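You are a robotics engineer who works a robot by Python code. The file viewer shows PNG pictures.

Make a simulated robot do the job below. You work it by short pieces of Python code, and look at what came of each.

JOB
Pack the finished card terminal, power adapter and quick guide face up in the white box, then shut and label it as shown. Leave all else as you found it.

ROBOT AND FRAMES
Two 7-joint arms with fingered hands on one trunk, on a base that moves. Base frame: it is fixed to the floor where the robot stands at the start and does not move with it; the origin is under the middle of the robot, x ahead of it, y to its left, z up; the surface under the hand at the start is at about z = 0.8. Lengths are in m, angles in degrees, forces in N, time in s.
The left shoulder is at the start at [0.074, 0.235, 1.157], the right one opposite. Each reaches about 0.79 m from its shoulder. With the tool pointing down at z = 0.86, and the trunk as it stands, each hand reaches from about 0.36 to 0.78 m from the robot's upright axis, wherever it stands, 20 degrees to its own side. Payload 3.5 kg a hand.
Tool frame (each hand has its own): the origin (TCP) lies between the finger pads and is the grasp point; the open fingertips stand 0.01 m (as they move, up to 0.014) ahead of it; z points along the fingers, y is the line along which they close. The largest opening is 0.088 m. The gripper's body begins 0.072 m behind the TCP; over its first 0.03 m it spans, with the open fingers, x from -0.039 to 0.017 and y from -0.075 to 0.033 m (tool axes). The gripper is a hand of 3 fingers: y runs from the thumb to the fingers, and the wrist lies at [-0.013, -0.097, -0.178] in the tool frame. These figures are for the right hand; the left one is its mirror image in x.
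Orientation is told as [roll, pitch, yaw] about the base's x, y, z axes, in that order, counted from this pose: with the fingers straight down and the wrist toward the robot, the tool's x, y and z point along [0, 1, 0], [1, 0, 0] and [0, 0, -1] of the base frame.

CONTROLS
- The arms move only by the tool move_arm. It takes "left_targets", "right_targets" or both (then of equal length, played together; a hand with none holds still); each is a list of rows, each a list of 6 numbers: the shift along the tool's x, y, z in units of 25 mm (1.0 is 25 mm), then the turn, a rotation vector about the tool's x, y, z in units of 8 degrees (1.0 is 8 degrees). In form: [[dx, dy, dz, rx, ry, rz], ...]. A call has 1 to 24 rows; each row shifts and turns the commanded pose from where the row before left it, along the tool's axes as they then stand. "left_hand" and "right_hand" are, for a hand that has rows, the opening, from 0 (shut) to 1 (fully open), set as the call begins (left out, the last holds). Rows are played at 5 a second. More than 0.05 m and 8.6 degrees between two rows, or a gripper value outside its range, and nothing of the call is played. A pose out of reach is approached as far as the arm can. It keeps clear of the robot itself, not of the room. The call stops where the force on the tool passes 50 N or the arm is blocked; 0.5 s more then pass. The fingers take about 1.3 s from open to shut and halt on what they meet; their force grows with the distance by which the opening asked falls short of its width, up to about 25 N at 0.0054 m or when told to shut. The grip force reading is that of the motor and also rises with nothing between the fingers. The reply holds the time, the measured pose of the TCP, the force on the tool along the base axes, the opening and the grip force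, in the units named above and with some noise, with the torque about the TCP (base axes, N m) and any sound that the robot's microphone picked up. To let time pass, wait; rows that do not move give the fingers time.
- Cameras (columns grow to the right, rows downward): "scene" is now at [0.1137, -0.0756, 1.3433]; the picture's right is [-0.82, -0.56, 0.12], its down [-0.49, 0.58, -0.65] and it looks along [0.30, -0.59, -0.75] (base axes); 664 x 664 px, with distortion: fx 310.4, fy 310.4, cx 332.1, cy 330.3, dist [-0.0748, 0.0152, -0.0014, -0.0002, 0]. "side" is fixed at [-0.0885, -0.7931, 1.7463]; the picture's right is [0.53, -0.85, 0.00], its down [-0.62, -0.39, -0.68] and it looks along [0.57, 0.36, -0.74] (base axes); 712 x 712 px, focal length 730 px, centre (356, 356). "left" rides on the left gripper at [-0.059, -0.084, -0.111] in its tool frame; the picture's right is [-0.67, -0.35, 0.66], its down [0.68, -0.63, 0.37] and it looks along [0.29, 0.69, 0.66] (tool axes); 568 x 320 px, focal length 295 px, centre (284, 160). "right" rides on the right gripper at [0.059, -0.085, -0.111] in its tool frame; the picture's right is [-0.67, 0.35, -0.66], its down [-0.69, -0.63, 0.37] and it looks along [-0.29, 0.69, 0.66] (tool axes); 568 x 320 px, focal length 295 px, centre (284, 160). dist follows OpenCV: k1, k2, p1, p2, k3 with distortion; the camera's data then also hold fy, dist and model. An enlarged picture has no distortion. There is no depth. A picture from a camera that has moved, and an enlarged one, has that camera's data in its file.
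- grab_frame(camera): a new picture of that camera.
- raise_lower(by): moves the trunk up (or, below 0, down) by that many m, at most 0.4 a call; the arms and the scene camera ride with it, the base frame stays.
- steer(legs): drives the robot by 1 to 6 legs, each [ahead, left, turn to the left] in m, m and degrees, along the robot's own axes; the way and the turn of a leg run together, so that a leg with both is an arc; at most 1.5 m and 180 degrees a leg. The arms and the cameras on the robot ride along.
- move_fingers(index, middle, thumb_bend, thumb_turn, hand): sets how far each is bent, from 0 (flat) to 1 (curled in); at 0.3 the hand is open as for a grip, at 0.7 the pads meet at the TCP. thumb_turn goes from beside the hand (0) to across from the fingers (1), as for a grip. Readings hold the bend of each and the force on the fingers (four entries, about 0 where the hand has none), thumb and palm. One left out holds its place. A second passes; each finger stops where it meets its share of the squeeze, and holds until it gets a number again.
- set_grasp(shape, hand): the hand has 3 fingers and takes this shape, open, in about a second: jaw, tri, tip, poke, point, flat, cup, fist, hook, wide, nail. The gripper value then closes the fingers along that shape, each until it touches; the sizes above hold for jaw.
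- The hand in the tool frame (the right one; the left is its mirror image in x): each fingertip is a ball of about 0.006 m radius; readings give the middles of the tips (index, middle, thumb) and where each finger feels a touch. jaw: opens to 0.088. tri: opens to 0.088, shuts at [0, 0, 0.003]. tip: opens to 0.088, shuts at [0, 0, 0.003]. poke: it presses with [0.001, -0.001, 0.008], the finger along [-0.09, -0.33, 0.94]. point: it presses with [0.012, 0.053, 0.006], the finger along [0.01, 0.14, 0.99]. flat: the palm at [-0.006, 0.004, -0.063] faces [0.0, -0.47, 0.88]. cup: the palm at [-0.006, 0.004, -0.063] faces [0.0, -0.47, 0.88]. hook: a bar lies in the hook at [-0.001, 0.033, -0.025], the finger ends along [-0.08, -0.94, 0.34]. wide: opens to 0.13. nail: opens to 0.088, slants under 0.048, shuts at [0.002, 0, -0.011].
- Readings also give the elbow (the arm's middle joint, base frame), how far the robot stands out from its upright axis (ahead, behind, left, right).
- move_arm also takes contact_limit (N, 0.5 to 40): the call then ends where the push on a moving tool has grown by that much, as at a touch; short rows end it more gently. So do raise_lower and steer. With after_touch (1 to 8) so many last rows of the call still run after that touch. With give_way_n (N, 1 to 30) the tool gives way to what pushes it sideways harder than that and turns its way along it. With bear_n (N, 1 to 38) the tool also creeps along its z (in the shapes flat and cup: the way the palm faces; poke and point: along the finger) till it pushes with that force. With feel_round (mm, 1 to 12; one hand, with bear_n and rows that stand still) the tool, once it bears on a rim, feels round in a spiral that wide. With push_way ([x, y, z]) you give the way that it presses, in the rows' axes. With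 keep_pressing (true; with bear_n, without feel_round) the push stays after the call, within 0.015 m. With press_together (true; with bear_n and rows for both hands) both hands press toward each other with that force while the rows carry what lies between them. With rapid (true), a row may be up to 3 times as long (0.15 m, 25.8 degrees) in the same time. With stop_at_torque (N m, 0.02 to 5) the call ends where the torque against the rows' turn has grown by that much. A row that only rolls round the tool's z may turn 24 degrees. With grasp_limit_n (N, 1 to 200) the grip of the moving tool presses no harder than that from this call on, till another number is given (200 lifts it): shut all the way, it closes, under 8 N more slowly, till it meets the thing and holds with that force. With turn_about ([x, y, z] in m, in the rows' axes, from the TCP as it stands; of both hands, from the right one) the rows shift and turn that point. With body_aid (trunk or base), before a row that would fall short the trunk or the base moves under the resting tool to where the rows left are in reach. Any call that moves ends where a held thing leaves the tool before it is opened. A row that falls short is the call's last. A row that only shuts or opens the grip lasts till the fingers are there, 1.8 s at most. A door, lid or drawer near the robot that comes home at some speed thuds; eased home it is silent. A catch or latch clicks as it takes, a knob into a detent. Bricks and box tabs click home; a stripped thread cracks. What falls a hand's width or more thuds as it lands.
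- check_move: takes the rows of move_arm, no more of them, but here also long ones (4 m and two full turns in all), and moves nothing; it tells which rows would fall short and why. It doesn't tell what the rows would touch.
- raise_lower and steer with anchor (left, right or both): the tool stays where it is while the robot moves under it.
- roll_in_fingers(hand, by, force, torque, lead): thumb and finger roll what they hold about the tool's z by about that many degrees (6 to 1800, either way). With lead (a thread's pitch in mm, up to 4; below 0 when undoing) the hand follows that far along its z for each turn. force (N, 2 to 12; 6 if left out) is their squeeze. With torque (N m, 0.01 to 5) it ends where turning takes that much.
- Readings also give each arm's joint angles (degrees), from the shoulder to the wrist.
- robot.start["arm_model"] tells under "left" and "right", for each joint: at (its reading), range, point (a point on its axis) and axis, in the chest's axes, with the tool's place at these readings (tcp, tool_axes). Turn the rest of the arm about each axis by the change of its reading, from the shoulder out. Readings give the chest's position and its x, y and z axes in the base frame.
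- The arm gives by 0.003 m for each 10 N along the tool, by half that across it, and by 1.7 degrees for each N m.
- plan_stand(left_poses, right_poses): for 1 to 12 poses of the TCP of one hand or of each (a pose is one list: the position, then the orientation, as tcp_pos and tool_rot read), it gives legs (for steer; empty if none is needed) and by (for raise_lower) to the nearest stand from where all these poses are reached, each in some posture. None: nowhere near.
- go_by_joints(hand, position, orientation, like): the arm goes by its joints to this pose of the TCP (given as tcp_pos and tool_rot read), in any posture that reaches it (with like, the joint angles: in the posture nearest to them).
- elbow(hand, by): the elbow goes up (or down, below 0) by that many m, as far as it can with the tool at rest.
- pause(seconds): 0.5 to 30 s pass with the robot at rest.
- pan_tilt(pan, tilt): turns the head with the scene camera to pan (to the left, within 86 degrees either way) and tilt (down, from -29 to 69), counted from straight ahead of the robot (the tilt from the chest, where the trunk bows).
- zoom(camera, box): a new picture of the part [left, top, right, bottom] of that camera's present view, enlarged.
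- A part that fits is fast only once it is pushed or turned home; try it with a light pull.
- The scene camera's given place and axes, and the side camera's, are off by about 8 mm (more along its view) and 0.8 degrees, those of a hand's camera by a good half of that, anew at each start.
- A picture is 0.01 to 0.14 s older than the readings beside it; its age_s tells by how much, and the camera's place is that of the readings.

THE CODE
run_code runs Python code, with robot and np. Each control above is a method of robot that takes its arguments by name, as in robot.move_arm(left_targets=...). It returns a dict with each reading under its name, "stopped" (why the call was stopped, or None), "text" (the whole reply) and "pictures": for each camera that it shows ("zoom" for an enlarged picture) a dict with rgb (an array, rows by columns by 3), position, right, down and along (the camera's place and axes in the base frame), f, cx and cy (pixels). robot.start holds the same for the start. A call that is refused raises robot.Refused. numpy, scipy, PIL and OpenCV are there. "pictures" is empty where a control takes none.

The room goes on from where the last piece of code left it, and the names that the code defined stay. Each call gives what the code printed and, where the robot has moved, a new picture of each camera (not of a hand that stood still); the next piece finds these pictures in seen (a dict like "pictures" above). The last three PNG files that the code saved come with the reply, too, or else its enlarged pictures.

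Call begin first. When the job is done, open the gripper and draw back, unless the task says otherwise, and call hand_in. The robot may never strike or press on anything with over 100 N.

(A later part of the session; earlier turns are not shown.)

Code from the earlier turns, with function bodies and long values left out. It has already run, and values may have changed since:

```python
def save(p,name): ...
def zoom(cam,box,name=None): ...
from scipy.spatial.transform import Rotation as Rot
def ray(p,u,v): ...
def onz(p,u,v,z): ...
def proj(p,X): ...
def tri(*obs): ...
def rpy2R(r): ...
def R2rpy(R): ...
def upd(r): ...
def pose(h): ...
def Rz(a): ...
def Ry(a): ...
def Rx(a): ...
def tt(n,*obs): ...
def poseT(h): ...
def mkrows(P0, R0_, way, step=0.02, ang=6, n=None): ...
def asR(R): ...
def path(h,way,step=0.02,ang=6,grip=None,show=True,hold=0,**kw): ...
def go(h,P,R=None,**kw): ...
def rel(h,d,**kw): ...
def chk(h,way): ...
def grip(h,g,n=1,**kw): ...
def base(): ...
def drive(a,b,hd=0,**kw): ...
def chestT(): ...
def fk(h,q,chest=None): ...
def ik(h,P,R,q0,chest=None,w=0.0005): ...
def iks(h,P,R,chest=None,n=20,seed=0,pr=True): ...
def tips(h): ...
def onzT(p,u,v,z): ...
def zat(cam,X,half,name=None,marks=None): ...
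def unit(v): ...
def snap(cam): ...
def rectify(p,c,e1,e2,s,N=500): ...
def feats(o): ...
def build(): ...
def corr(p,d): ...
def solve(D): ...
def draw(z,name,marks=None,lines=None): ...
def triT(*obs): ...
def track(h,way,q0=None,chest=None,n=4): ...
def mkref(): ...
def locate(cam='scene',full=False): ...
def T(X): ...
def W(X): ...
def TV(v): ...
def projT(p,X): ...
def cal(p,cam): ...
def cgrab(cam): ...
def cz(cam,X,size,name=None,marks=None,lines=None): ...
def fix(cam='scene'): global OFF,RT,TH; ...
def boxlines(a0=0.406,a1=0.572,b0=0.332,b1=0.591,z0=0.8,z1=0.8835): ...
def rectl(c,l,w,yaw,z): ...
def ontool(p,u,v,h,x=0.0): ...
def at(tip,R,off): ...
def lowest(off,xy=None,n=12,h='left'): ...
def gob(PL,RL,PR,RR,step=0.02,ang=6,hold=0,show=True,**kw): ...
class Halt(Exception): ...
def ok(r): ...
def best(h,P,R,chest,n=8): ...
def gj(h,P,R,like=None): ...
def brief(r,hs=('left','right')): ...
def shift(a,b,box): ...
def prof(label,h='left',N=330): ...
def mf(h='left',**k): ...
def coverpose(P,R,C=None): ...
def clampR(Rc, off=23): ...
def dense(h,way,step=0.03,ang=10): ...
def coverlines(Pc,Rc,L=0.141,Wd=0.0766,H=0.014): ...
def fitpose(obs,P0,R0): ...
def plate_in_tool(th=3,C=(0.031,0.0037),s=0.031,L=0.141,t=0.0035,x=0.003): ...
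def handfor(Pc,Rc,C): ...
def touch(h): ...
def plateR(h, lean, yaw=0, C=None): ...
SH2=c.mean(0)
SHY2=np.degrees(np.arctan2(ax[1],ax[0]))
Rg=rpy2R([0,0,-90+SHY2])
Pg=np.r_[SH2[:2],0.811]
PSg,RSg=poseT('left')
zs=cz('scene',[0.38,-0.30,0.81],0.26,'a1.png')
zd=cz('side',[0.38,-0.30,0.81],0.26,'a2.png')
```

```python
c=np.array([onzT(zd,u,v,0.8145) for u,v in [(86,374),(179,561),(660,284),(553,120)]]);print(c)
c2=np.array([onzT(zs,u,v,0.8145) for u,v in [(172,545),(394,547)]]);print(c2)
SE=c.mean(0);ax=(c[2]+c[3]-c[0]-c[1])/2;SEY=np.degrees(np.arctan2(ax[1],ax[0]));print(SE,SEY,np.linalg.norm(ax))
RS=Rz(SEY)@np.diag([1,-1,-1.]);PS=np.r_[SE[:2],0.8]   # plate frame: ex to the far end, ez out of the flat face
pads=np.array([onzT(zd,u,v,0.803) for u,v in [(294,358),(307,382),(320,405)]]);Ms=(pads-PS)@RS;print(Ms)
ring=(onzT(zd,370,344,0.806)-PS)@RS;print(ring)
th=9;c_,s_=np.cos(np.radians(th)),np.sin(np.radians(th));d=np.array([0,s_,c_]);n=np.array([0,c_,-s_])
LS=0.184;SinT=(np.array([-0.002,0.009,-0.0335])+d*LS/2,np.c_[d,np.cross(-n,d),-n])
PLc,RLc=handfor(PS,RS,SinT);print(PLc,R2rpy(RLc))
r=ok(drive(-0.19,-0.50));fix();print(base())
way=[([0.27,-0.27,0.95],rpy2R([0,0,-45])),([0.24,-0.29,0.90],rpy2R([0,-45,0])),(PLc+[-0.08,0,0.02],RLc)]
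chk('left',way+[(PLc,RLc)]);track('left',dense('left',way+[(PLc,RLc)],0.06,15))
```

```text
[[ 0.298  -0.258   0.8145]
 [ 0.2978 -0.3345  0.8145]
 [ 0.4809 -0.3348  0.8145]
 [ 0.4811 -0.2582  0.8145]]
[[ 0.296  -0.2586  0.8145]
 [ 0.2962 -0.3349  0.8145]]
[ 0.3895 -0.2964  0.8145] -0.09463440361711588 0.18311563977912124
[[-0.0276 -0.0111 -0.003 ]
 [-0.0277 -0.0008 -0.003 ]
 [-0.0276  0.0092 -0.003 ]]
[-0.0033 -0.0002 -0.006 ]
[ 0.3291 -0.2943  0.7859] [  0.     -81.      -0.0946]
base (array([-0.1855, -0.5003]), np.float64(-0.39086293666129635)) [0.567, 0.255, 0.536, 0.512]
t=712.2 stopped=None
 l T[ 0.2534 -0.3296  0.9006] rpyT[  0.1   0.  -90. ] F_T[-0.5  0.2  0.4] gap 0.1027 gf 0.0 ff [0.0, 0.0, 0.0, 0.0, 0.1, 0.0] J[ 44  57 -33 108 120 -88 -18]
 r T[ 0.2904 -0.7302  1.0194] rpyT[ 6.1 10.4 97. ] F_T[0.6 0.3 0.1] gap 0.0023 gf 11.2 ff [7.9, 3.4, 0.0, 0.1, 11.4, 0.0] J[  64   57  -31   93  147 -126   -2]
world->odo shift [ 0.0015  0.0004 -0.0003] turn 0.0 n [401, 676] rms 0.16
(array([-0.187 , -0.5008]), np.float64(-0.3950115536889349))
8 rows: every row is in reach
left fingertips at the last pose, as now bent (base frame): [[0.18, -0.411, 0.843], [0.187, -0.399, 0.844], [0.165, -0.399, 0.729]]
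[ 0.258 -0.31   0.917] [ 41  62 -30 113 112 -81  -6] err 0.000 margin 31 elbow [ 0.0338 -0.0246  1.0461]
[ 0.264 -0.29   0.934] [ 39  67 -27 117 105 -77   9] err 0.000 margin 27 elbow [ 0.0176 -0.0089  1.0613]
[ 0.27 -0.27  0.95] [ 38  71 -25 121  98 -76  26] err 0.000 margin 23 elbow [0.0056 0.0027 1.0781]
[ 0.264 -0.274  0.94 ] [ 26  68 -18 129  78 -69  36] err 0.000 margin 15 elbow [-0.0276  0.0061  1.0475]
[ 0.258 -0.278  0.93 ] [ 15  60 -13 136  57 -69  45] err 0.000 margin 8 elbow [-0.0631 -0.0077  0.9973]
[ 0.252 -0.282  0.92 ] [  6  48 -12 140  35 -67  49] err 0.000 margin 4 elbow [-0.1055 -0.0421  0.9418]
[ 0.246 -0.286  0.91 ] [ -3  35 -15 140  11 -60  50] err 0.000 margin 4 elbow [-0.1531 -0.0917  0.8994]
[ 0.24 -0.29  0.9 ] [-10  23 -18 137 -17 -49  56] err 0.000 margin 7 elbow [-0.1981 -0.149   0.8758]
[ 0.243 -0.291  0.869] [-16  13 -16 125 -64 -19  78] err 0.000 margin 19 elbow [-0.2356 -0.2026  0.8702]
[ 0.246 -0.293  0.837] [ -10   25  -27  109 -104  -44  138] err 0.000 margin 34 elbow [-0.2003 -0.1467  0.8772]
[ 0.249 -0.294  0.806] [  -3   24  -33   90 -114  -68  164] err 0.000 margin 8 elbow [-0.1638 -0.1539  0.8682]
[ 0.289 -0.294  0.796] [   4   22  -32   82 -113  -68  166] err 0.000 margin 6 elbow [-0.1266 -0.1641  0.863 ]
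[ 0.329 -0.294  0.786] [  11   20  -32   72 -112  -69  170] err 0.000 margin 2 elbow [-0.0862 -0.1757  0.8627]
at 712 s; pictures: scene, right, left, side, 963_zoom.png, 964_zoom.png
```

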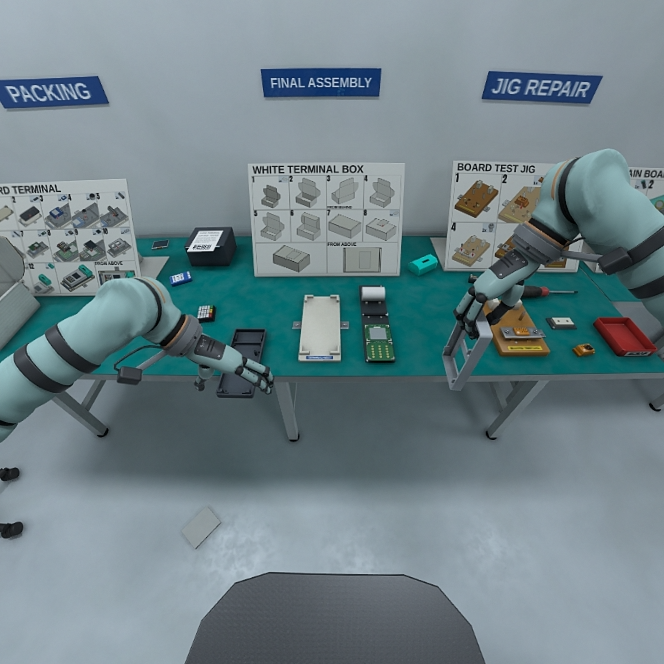

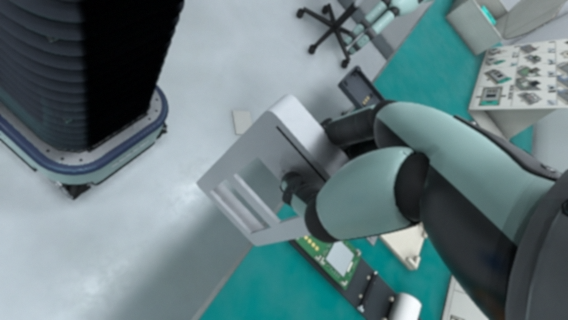

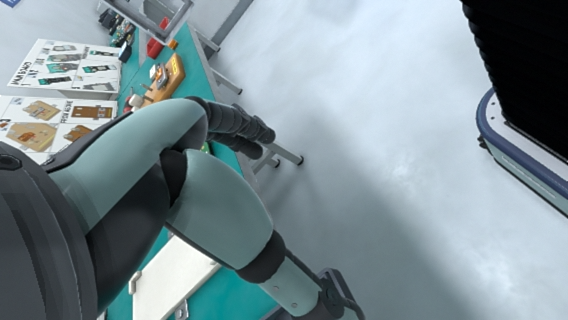

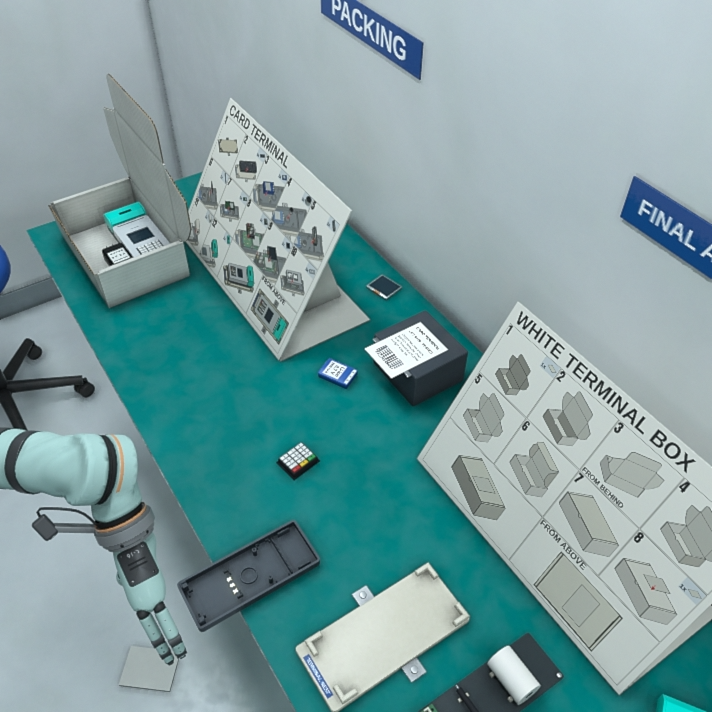

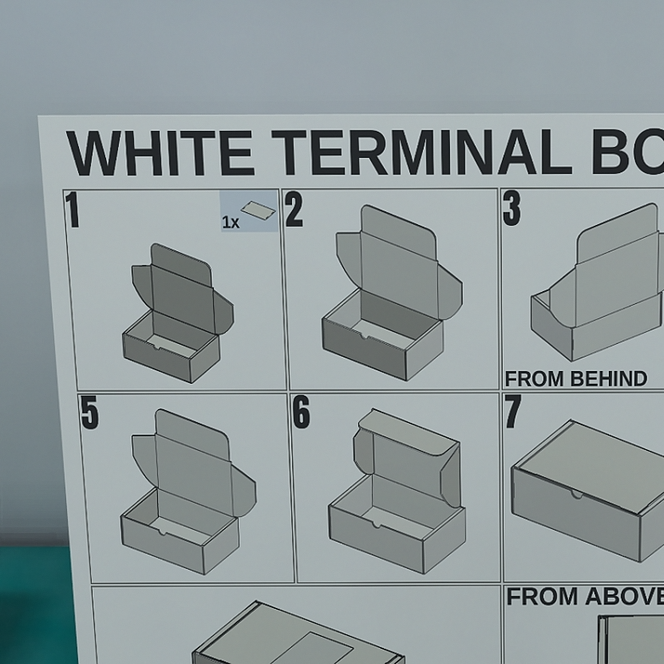

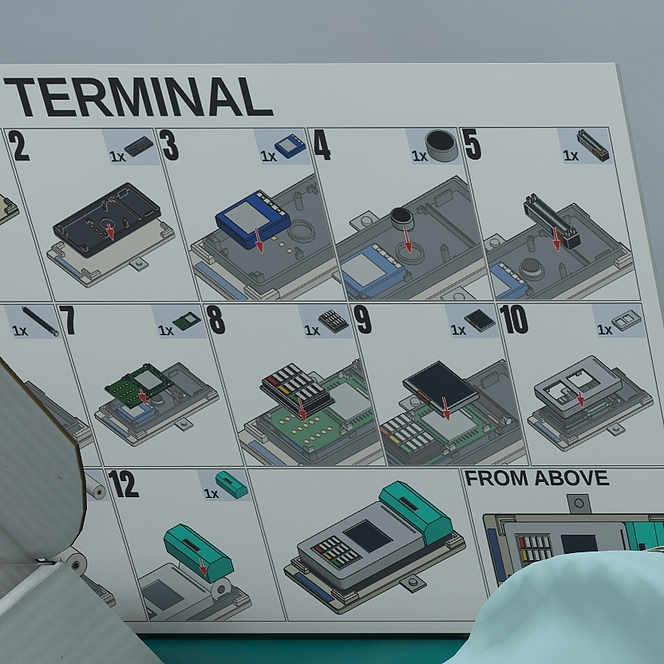

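```python
RLw=plateR('left',0,0,SinT);print(R2rpy(RLw))
sols=iks('left',PLc,RLc,n=30)
def densef(P,R,way,step=0.05,ang=12):
    out=[]
    for p,q in way:
        q=asR(q);p=np.array(p,float);rv=Rot.from_matrix(R.T@q).as_rotvec()
        k=max(1,int(np.ceil(max(np.linalg.norm(p-P)/step,np.degrees(np.linalg.norm(rv))/ang))))
        for i in range(1,k+1): out.append((P+(p-P)*i/k,R@Rot.from_rotvec(rv*i/k).as_matrix()))
        P,R=p,q
    return out
wayUp=[([0.36,-0.30,0.88],RLc),([0.40,-0.30,0.98],rpy2R([0,-30,-20])),([0.40,-0.32,1.0],RLw)]
for q0 in ([11,20,-32,72,68,69,-10],[25,45,-70,72,-80,-69,150]):
    print('--');track('left',densef(PLc,RLc,wayUp),q0=q0)
```

```text
[1. 1. 1.] 0.0
[  0.   9. -90.]
  margin 59 [ 31  36 -73  73  56 102 -71] elbow [ 0.0035 -0.1214  0.9151]
  margin 57 [ 25  34 -64  73  52  94 -67] elbow [-0.0189 -0.126   0.9018]
  margin 56 [ 24  33 -61  73  51  92 -66] elbow [-0.0243 -0.1278  0.8986]
  margin 53 [ 20  30 -53  72  46  85 -62] elbow [-0.0442 -0.1371  0.8868]
  margin 53 [ 19  30 -51  72  45  84 -61] elbow [-0.0473 -0.139   0.885 ]
  margin 50 [ 16  27 -45  72  41  79 -57] elbow [-0.0613 -0.149   0.8769]
  margin 43 [ 11  20 -32  72  30  70 -49] elbow [-0.0853 -0.1742  0.8633]
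  margin 42 [ 44  37 -96  73  64 122 -80] elbow [ 0.0553 -0.1279  0.9465]
--
[ 0.345 -0.297  0.833] [ 11  23 -31  83  39  61 -53] err 0.000 margin 46 elbow [-0.0845 -0.1606  0.8679]
[ 0.36 -0.3   0.88] [ 12  23 -27  91  47  52 -58] err 0.000 margin 46 elbow [-0.0814 -0.1584  0.8692]
[ 0.368 -0.3    0.9  ] [ 11  28 -25 103  76  36 -74] err 0.000 margin 41 elbow [-0.0812 -0.133   0.8798]
[ 0.376 -0.3    0.92 ] [  15   37  -26  111  117   34 -104] err 0.000 margin 33 elbow [-0.059  -0.0968  0.9053]
[ 0.384 -0.3    0.94 ] [  28   54  -37  116  140   46 -112] err 0.000 margin 24 elbow [-0.0068 -0.0398  0.9816]
[ 0.392 -0.3    0.96 ] [  50   70  -57  117  159   48 -106] err 0.000 margin 5 elbow [ 0.0396 -0.0142  1.0845]
[ 0.4  -0.3   0.98] [ 106   73 -119  114  162   38  -68] err 0.000 margin 2 elbow [ 0.0863 -0.0546  1.2527]
[ 0.4   -0.303  0.983] [ 114   72 -127  110  162   22  -62] err 0.000 margin 2 elbow [ 0.0875 -0.0662  1.2758]
[ 0.4   -0.306  0.986] [ 116   70 -128  104  162    6  -58] err 0.000 margin 2 elbow [ 0.0905 -0.0741  1.2849]
[ 0.4   -0.309  0.989] [ 116   69 -126   98  162  -11  -55] err 0.000 margin 2 elbow [ 0.0969 -0.0815  1.2856]
[ 0.4   -0.311  0.991] [ 114   66 -122   91  162  -27  -53] err 0.000 margin 2 elbow [ 0.1072 -0.0902  1.2801]
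[ 0.4   -0.314  0.994] [ 111   63 -115   83  162  -44  -51] err 0.000 margin 2 elbow [ 0.1207 -0.1017  1.2695]
[ 0.4   -0.317  0.997] [ 108   59 -108   74  162  -61  -49] err 0.000 margin 2 elbow [ 0.1364 -0.1175  1.2554]
[ 0.4  -0.32  1.  ] [ 105   53 -101   65  162  -78  -48] err 0.000 margin 2 elbow [ 0.153  -0.1394  1.2394]
--
[ 0.345 -0.297  0.833] [ 23  36 -56  83 -76 -83 158] err 0.000 margin 14 elbow [-0.0269 -0.1115  0.9068]
[ 0.36 -0.3   0.88] [ 25  40 -54  92 -71 -79 150] err 0.000 margin 22 elbow [-0.0157 -0.0964  0.9217]
[ 0.368 -0.3    0.9  ] [ 28  49 -55 103 -58 -69 137] err 0.000 margin 35 elbow [-0.0065 -0.0633  0.9548]
[ 0.376 -0.3    0.92 ] [ 33  57 -55 112 -40 -61 124] err 0.000 margin 32 elbow [ 0.0079 -0.0384  0.9944]
[ 0.384 -0.3    0.94 ] [ 40  63 -54 116 -19 -54 112] err 0.000 margin 28 elbow [ 0.0229 -0.0223  1.0366]
[ 0.392 -0.3    0.96 ] [ 48  69 -55 117   5 -48  98] err 0.000 margin 27 elbow [ 0.0382 -0.0145  1.0804]
[ 0.4  -0.3   0.98] [ 60  73 -59 114  32 -43  80] err 0.000 margin 30 elbow [ 0.0538 -0.0152  1.1238]
[ 0.4   -0.303  0.983] [ 69  75 -68 110  48 -32  59] err 0.000 margin 34 elbow [ 0.0611 -0.0177  1.1558]
[ 0.4   -0.306  0.986] [ 77  75 -74 105  77 -28  26] err 0.000 margin 39 elbow [ 0.0709 -0.0254  1.1767]
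[ 0.4   -0.309  0.989] [ 80  73 -74  98 105 -35  -3] err 0.000 margin 46 elbow [ 0.0833 -0.0357  1.1816]
[ 0.4   -0.311  0.991] [ 82  69 -72  91 121 -49 -17] err 0.000 margin 43 elbow [ 0.0992 -0.0502  1.1797]
[ 0.4   -0.314  0.994] [ 85  64 -73  83 132 -62 -26] err 0.000 margin 32 elbow [ 0.1177 -0.0703  1.1828]
[ 0.4   -0.317  0.997] [ 89  59 -75  74 141 -75 -32] err 0.000 margin 23 elbow [ 0.1366 -0.0959  1.1901]
[ 0.4  -0.32  1.  ] [ 93  53 -77  65 147 -89 -36] err 0.000 margin 17 elbow [ 0.1545 -0.1263  1.1947]
at 712 s; pictures: none, as the robot has not moved
```

```python
upd(robot.set_grasp(shape='jaw',hand='left'))
mf('left',index=0.57,middle=0.545,thumb_bend=0.45,thumb_turn=1.0);mf('left',index=0.57,middle=0.545,thumb_bend=0.45,thumb_turn=1.0);touch('left')
way=[([0.29,-0.25,0.95],rpy2R([0,0,-45])),([0.29,-0.27,0.92],rpy2R([0,-45,-10])),([0.25,-0.29,0.86],RLc),(PLc+[-0.075,0,0.02],RLc)]
chk('left',way)
r=ok(path('left',way,grasp_limit_n=200));touch('left')
print(r['left_elbow'],[l for l in r['text'].split('\n') if 'allow' in l])
zd=cz('side',[0.31,-0.30,0.81],0.24,'a2.png',marks=tips('left'))
```

```text
left ff [0.0, 0.0, 0.0, 0.0, 0.0, 0.0] bend [0.49, 0.54, 0.44, 0.99] tips [[-0.0058, 0.0261, 0.0048], [0.0085, 0.0225, 0.0029], [-0.0001, -0.0336, 0.0028]] []
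8 rows: every row is in reach
left fingertips at the last pose, as now bent (base frame): [[0.114, -0.381, 0.832], [0.118, -0.367, 0.828], [0.106, -0.371, 0.772]]
t=723.4 stopped=None
 l T[ 0.2553 -0.2948  0.8091] rpyT[ -0.6 -81.    0.6] F_T[ 0.9 -0.1  0. ] gap 0.0410 gf 0.0 ff [0.0, 0.0, 0.0, 0.1, 0.0, 0.0] J[-10   0  -6  90 -12  53 -18]
  left ff [0.0, 0.0, 0.0, 0.1, 0.0, 0.0] bend [0.56, 0.54, 0.45, 0.99] tips [[-0.0051, 0.0211, 0.0038], [0.0085, 0.0225, 0.0029], [-0.0001, -0.0336, 0.0028]] []
[-0.2947, -0.1528, 0.8549] ["left joints allow a turn about the tool's z of: [360.0, -20.0]"]
at 723 s; pictures: scene, left, side, a2.png
```

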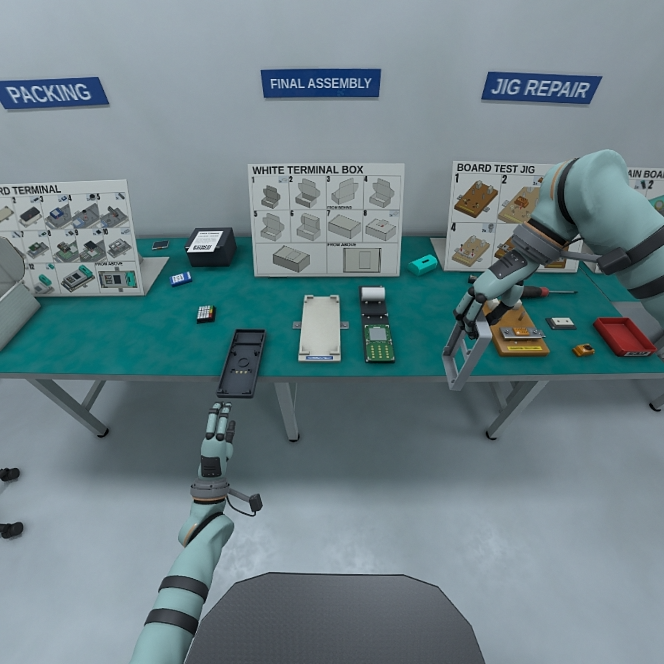

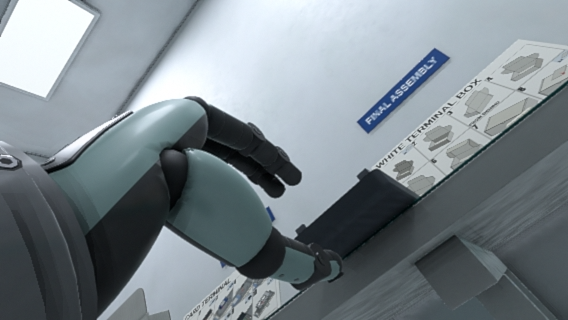

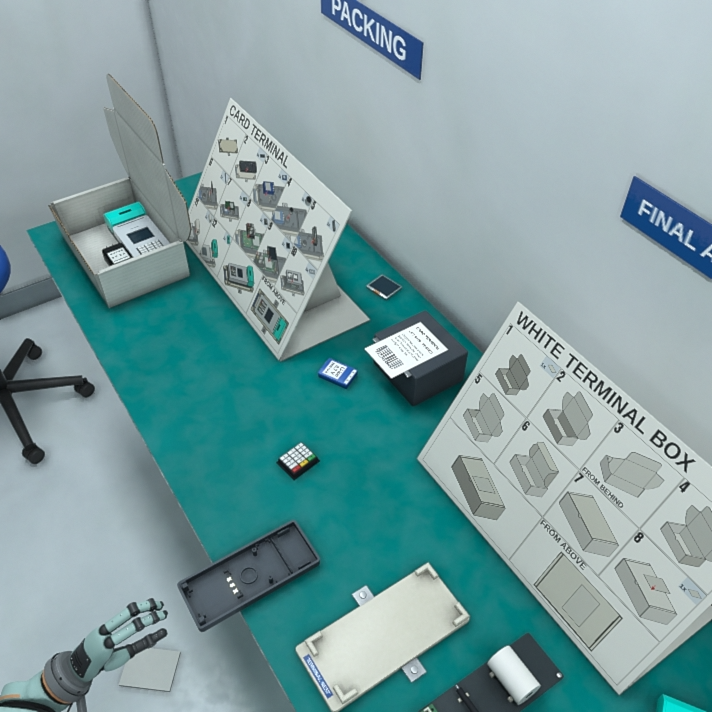

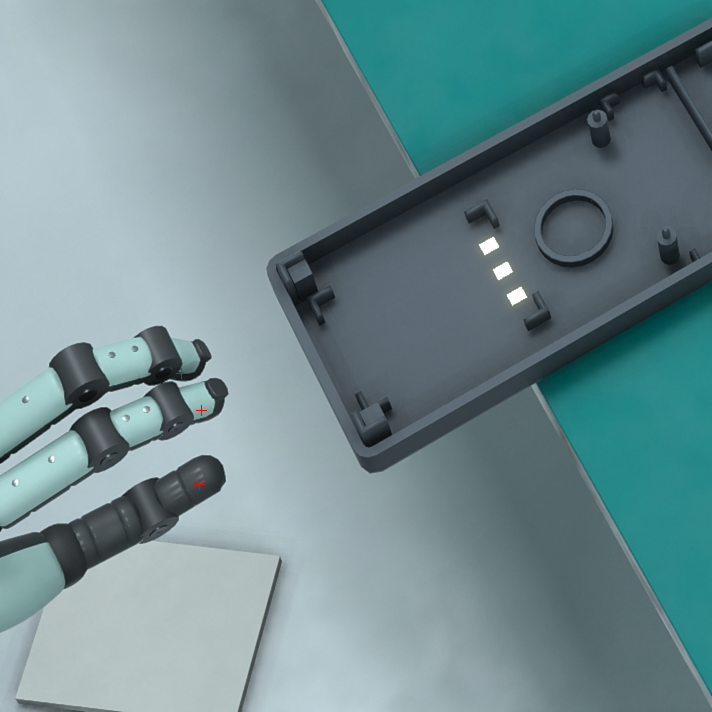

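```python
r=ok(go('left',PLc+[-0.003,-0.002,0.019],RLc,step=0.01,contact_limit=4));touch('left')
for k in (0.010,0.006,0.003):
    r=ok(go('left',PLc+[-0.003,-0.002,k],RLc,step=0.004,hold=1));touch('left')
    if max(r['left_finger forces'][:2])>0.25: break
zd=cz('side',[0.33,-0.30,0.81],0.2,'a2.png',marks=tips('left'));zs=cz('scene',[0.33,-0.30,0.81],0.2,'a1.png',marks=tips('left'))
```

```text
t=726.6 stopped=None
 l T[ 0.3251 -0.2963  0.8037] rpyT[ -0.5 -81.    0.5] F_T[ 1.4 -0.4  0.4] gap 0.0410 gf 0.0 ff [0.0, 0.0, 0.0, 0.0, 0.0, 0.0] J[  3   1  -4  78  -6  52 -21]
  left ff [0.0, 0.0, 0.0, 0.0, 0.0, 0.0] bend [0.56, 0.54, 0.45, 0.99] tips [[-0.0051, 0.0211, 0.0038], [0.0085, 0.0225, 0.0029], [-0.0001, -0.0336, 0.0028]] []
t=727.4 stopped=None
 l T[ 0.3268 -0.2973  0.7947] rpyT[ -0.3 -80.9   0.4] F_T[-0.3 -0.1  0.8] gap 0.0410 gf 0.0 ff [0.0, 0.0, 0.0, 0.1, 0.0, 0.0] J[  4   1  -4  76  -7  55 -22]
  left ff [0.0, 0.0, 0.0, 0.1, 0.0, 0.0] bend [0.56, 0.54, 0.45, 0.99] tips [[-0.0051, 0.0211, 0.0038], [0.0085, 0.0225, 0.0029], [-0.0001, -0.0336, 0.0028]] []
t=728.0 stopped=None
 l T[ 0.3274 -0.2962  0.7916] rpyT[ -0.2 -80.8  -0.5] F_T[-0.1  0.6  0.6] gap 0.0410 gf 0.1 ff [0.0, 0.1, 0.0, 0.0, 0.0, 0.1] J[  4   2  -5  75  -7  56 -21]
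  left ff [0.0, 0.1, 0.0, 0.0, 0.0, 0.1] bend [0.56, 0.54, 0.45, 0.99] tips [[-0.0051, 0.0211, 0.0038], [0.0085, 0.0225, 0.0029], [-0.0001, -0.0336, 0.0028]] []
t=728.5 stopped=None
 l T[ 0.3265 -0.2968  0.7897] rpyT[ -0.  -81.3   0. ] F_T[-0.3 -0.3 -0.1] gap 0.0410 gf 0.2 ff [0.1, 0.0, 0.1, 0.0, 0.0, 0.0] J[  4   1  -4  74  -8  57 -22]
  left ff [0.1, 0.0, 0.1, 0.0, 0.0, 0.0] bend [0.56, 0.54, 0.45, 0.99] tips [[-0.0051, 0.0211, 0.0038], [0.0085, 0.0225, 0.0029], [-0.0001, -0.0336, 0.0028]] []
at 729 s; pictures: scene, left, side, a2.png, a1.png
```

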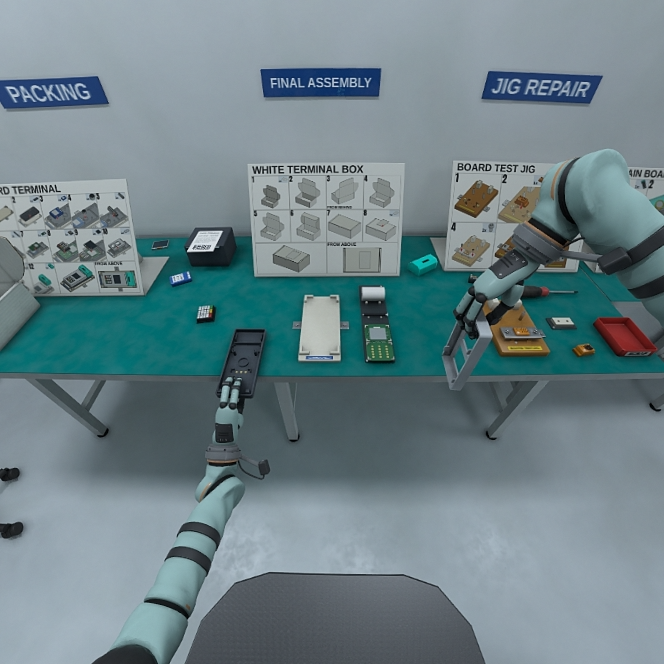

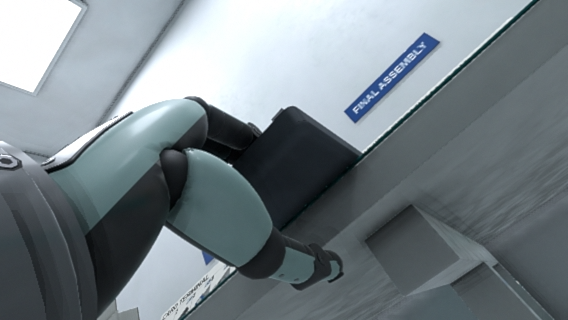

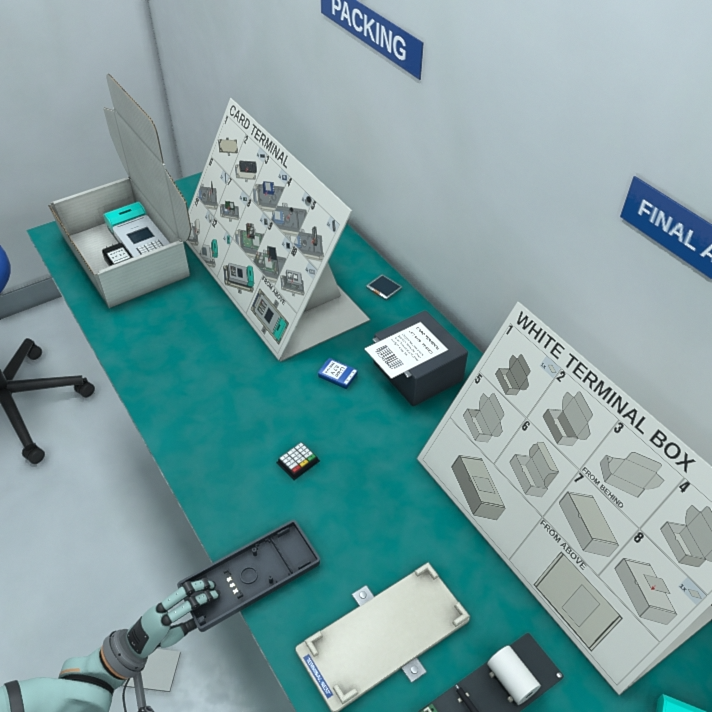

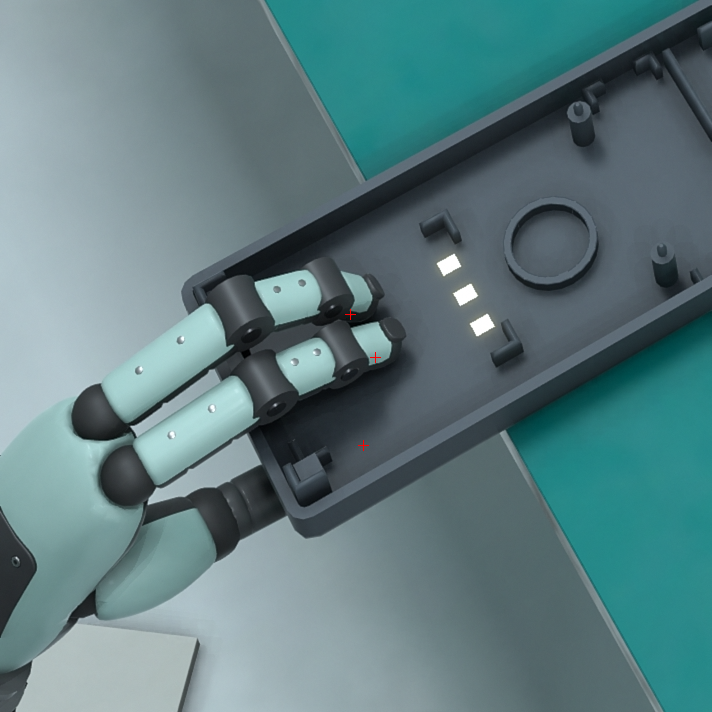

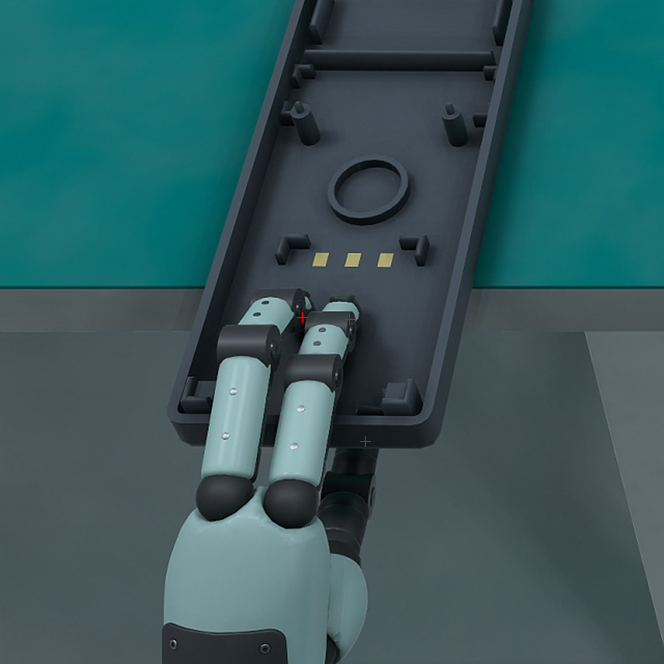

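```python
r=ok(go('left',PLc+[-0.002,-0.004,0.001],RLc,step=0.003,hold=1));touch('left')
for t in (0.68,0.76,0.80,0.86,0.92):
    r=ok(mf('left',thumb_bend=t,thumb_turn=1.0));print(t,end='');touch('left')
    if r['left_finger forces'][4]>11 or r['left_fingertips'][2][0]<-0.0075: break
brief(r,('left',))
zd=cz('side',[0.36,-0.30,0.81],0.26,'a2.png')
```

```text
t=729.6 stopped=None
 l T[ 0.3257 -0.2974  0.7875] rpyT[ -0.  -81.3   0. ] F_T[-0.8 -0.9  0. ] gap 0.0408 gf 0.5 ff [0.5, 0.0, 0.0, 0.0, 0.0, 0.0] J[  4   1  -4  73  -8  58 -23]
  left ff [0.5, 0.0, 0.0, 0.0, 0.0, 0.0] bend [0.56, 0.54, 0.45, 0.99] tips [[-0.0058, 0.021, 0.0036], [0.0085, 0.0225, 0.0029], [-0.0001, -0.0336, 0.0028]] ['left_touch: [[-0.0054, 0.0167, 0.0039], -, -]']
0.68  left ff [1.1, 0.0, 0.0, 0.1, 0.1, 0.1] bend [0.55, 0.54, 0.68, 1.0] tips [[-0.0053, 0.021, 0.0039], [0.0085, 0.0225, 0.0029], [0.0005, -0.0093, 0.0028]] ['left_touch: [[-0.0049, 0.0162, 0.0051], -, -]']
0.76  left ff [0.6, 0.0, 0.0, 0.0, 0.1, 0.1] bend [0.55, 0.54, 0.76, 1.0] tips [[-0.0051, 0.0211, 0.0043], [0.0085, 0.0225, 0.0029], [-0.0029, 0.0029, -0.0011]] ['left_touch: [[-0.005, 0.0165, 0.0045], -, -]']
0.8  left ff [4.7, 0.0, 0.0, 0.1, 4.7, 0.1] bend [0.55, 0.54, 0.79, 1.0] tips [[-0.0051, 0.0219, 0.0038], [0.0107, 0.0234, 0.0028], [-0.0042, 0.009, -0.0047]] ['left_touch: [[-0.005, 0.0181, 0.0054], -, [-0.0037, 0.0128, -0.0053]]']
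0.86  left ff [4.9, 3.3, 0.1, 0.1, 8.0, 0.0] bend [0.53, 0.54, 0.79, 1.0] tips [[-0.0051, 0.0257, 0.0019], [0.009, 0.0242, 0.0022], [-0.005, 0.012, -0.0079]] ['left_touch: [[-0.0053, 0.0217, 0.0033], [0.0087, 0.02, 0.0039], [-0.0038, 0.0161, -0.0084]]']
0.92  left ff [6.2, 4.2, 0.1, 0.1, 9.9, 0.1] bend [0.53, 0.54, 0.79, 1.0] tips [[-0.0051, 0.0257, 0.0019], [0.0097, 0.0237, 0.0029], [-0.0048, 0.0133, -0.008]] ['left_touch: [[-0.0054, 0.0218, 0.0039], [0.0092, 0.0202, 0.0044], [-0.0055, 0.017, -0.0091]]']
t=739.1 stopped=None
 l T[ 0.3263 -0.2991  0.7882] rpyT[  0.6 -80.9  -0.7] F_T[ 0.3 -0.2  0.6] gap 0.0013 gf 10.1 ff [6.2, 4.2, 0.1, 0.1, 9.9, 0.1] J[  4   1  -4  74  -8  57 -22]
at 739 s; pictures: scene, left, side, a2.png
```

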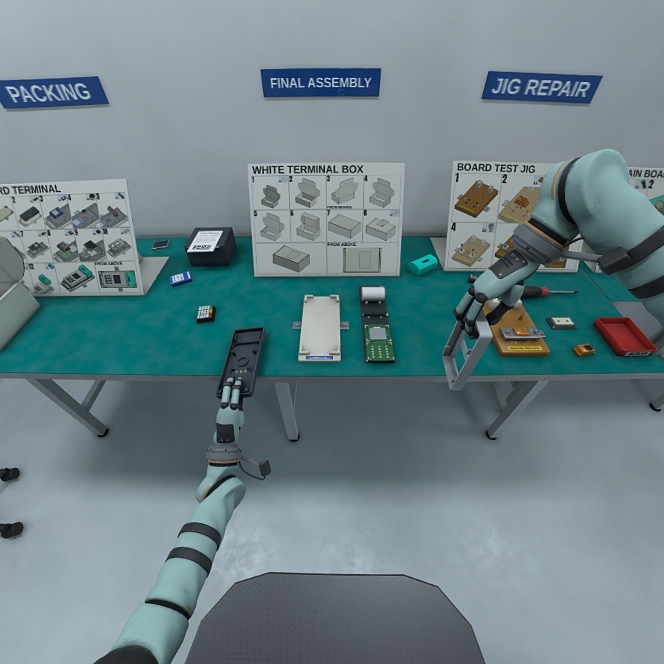

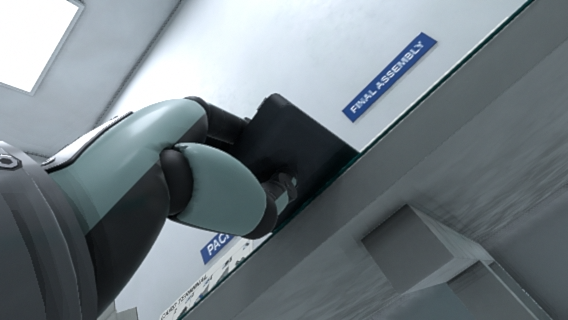

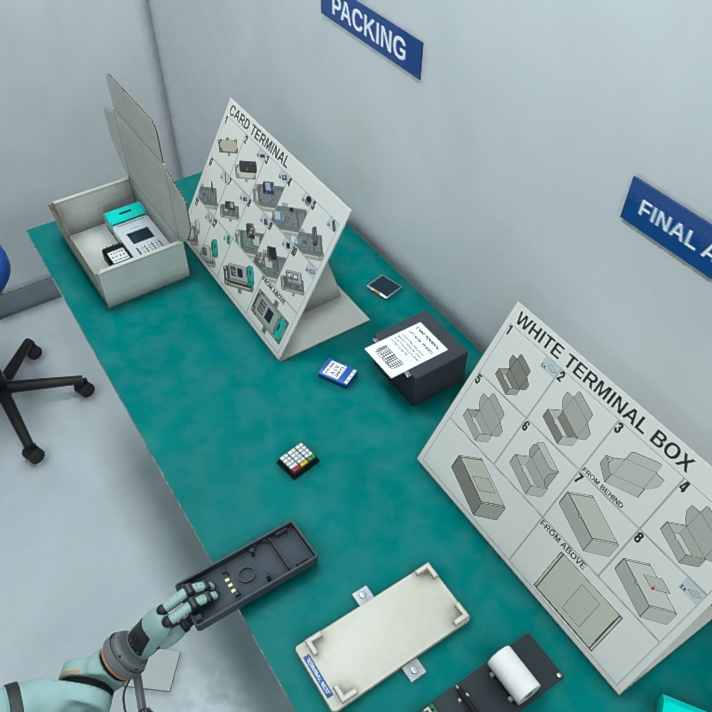

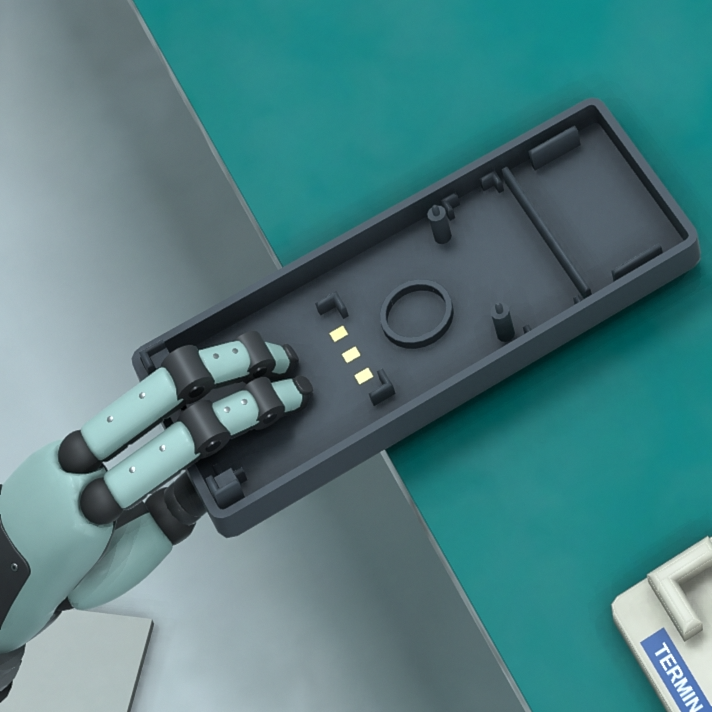

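```python
r=ok(rel('left',[0,0,0.02],step=0.005,hold=2));touch('left')
P,R=poseT('left');Ps,Rs=coverpose(P,R,SinT)
def shelllines(P,R): return coverlines(P,R,0.184,0.077,0.0145)
zd=cz('side',Ps,0.26,'a2.png',lines=shelllines(Ps,Rs));zs=cz('scene',Ps,0.26,'a1.png',lines=shelllines(Ps,Rs))
wayUp=[([0.34,-0.30,0.90],RLc),([0.39,-0.30,0.99],rpy2R([0,-35,-10])),([0.39,-0.32,1.02],RLw)]
chk('left',wayUp)
```

```text
t=740.4 stopped=None
 l T[ 0.3265 -0.2977  0.8062] rpyT[  0.4 -81.   -0.4] F_T[-0.5  0.8 -0.3] gap 0.0012 gf 10.9 ff [7.8, 2.9, 0.0, 0.0, 11.1, 0.1] J[  2   1  -4  79  -6  52 -21]
  left ff [7.8, 2.9, 0.0, 0.0, 11.1, 0.1] bend [0.53, 0.56, 0.79, 1.0] tips [[-0.0051, 0.0257, 0.0019], [0.0097, 0.0222, 0.0032], [-0.0061, 0.0127, -0.0084]] ['left_touch: [[-0.009, 0.0285, -0.0384], [0.0079, 0.0183, 0.0039], [-0.0057, 0.0176, -0.0094]]']
7 rows: every row is in reach
left fingertips at the last pose, as now bent (base frame): [[0.204, -0.471, 1.014], [0.219, -0.475, 1.014], [0.207, -0.461, 1.026]]
at 740 s; pictures: scene, left, side, a2.png, a1.png
```

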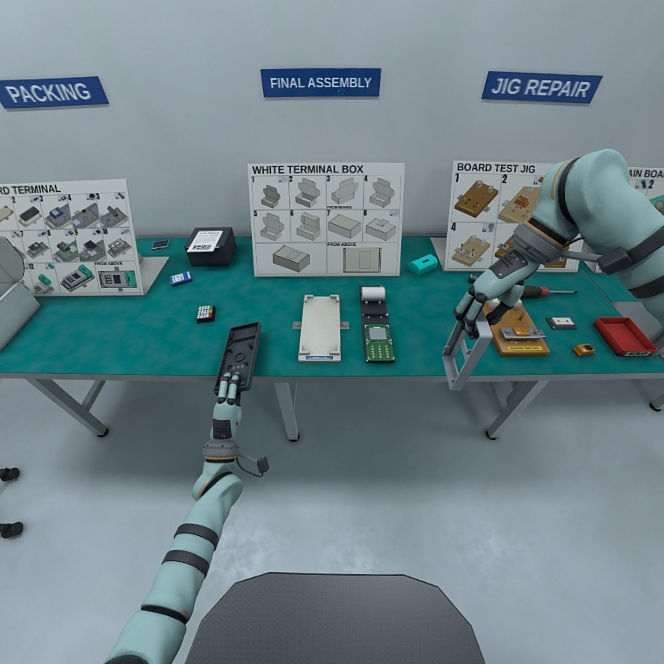

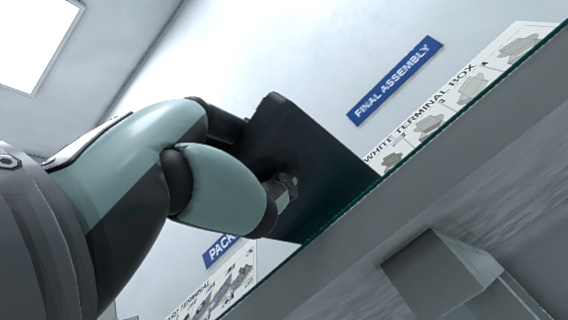

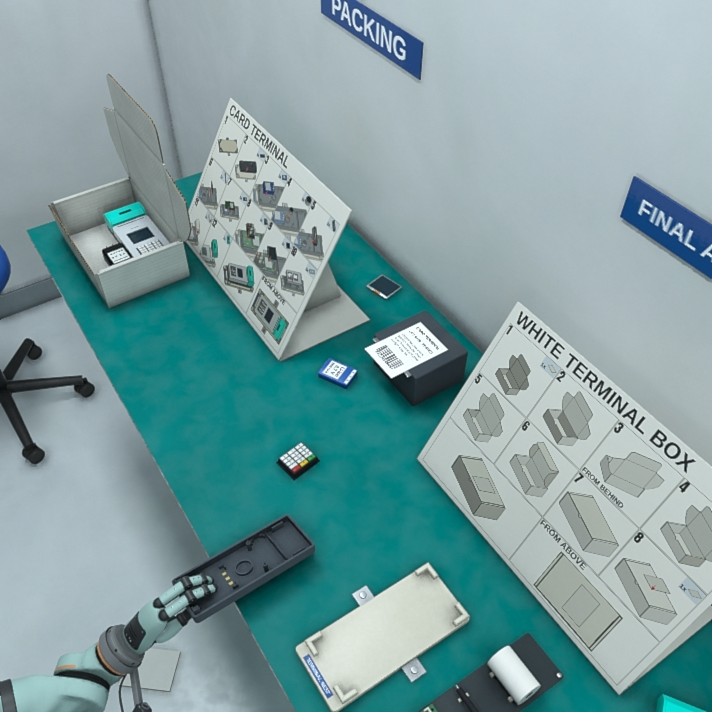

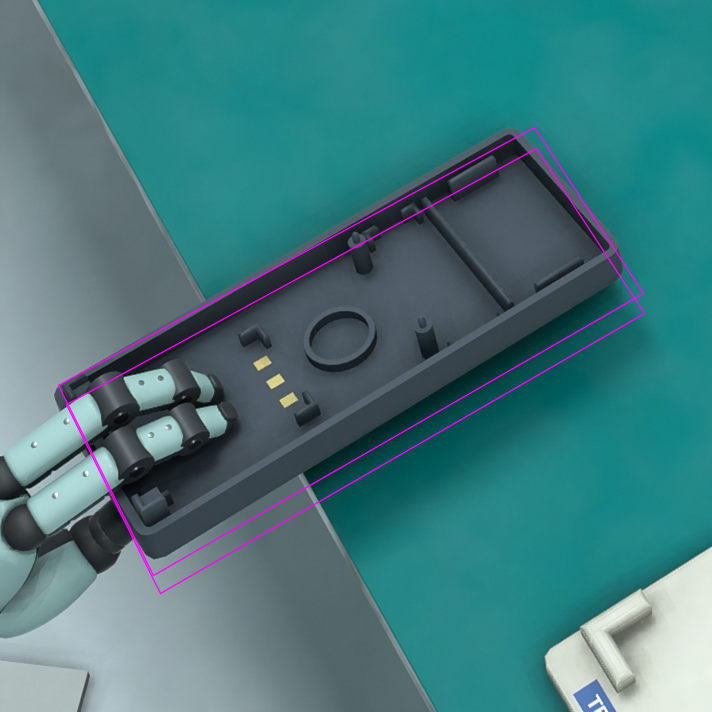

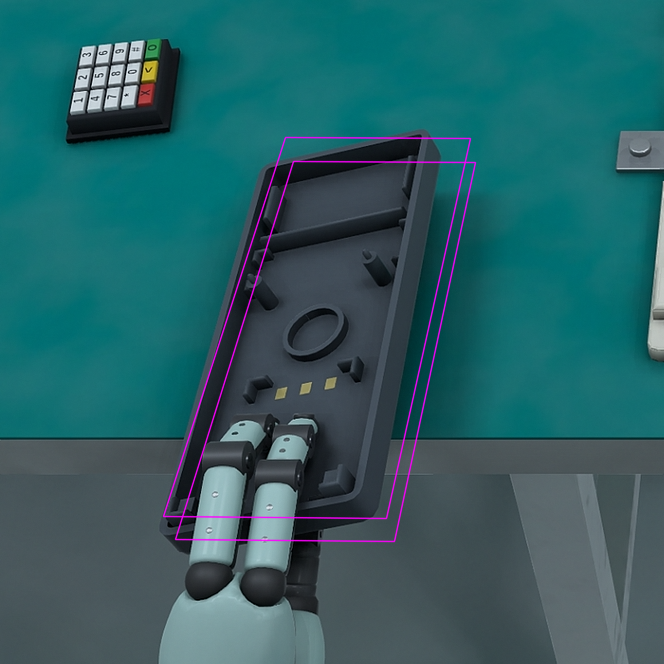

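```python
r=ok(mf('left',middle=0.515));touch('left')
r=ok(mf('left',middle=0.505));touch('left')
zd=cz('side',Ps,0.26,'a2.png',lines=shelllines(Ps,Rs));zs=cz('scene',Ps,0.26,'a1.png',lines=shelllines(Ps,Rs))
```

```text
left ff [8.3, 0.8, 0.0, 0.0, 9.4, 0.0] bend [0.53, 0.49, 0.8, 1.0] tips [[-0.0049, 0.0264, 0.0022], [0.0096, 0.0296, 0.0048], [-0.0031, 0.014, -0.0081]] ['left_touch: [[-0.0047, 0.0225, 0.0029], [0.0101, 0.0239, 0.0044], [-0.0046, 0.0179, -0.0087]]']
  left ff [8.3, 0.0, 0.1, 0.1, 8.9, 0.1] bend [0.53, 0.51, 0.8, 1.0] tips [[-0.0049, 0.0264, 0.0022], [0.0099, 0.0269, 0.0035], [-0.0063, 0.0132, -0.008]] ['left_touch: [[-0.0053, 0.0214, 0.0033], -, [-0.0056, 0.0171, -0.0094]]']
at 744 s; pictures: scene, side, a2.png, a1.png
```

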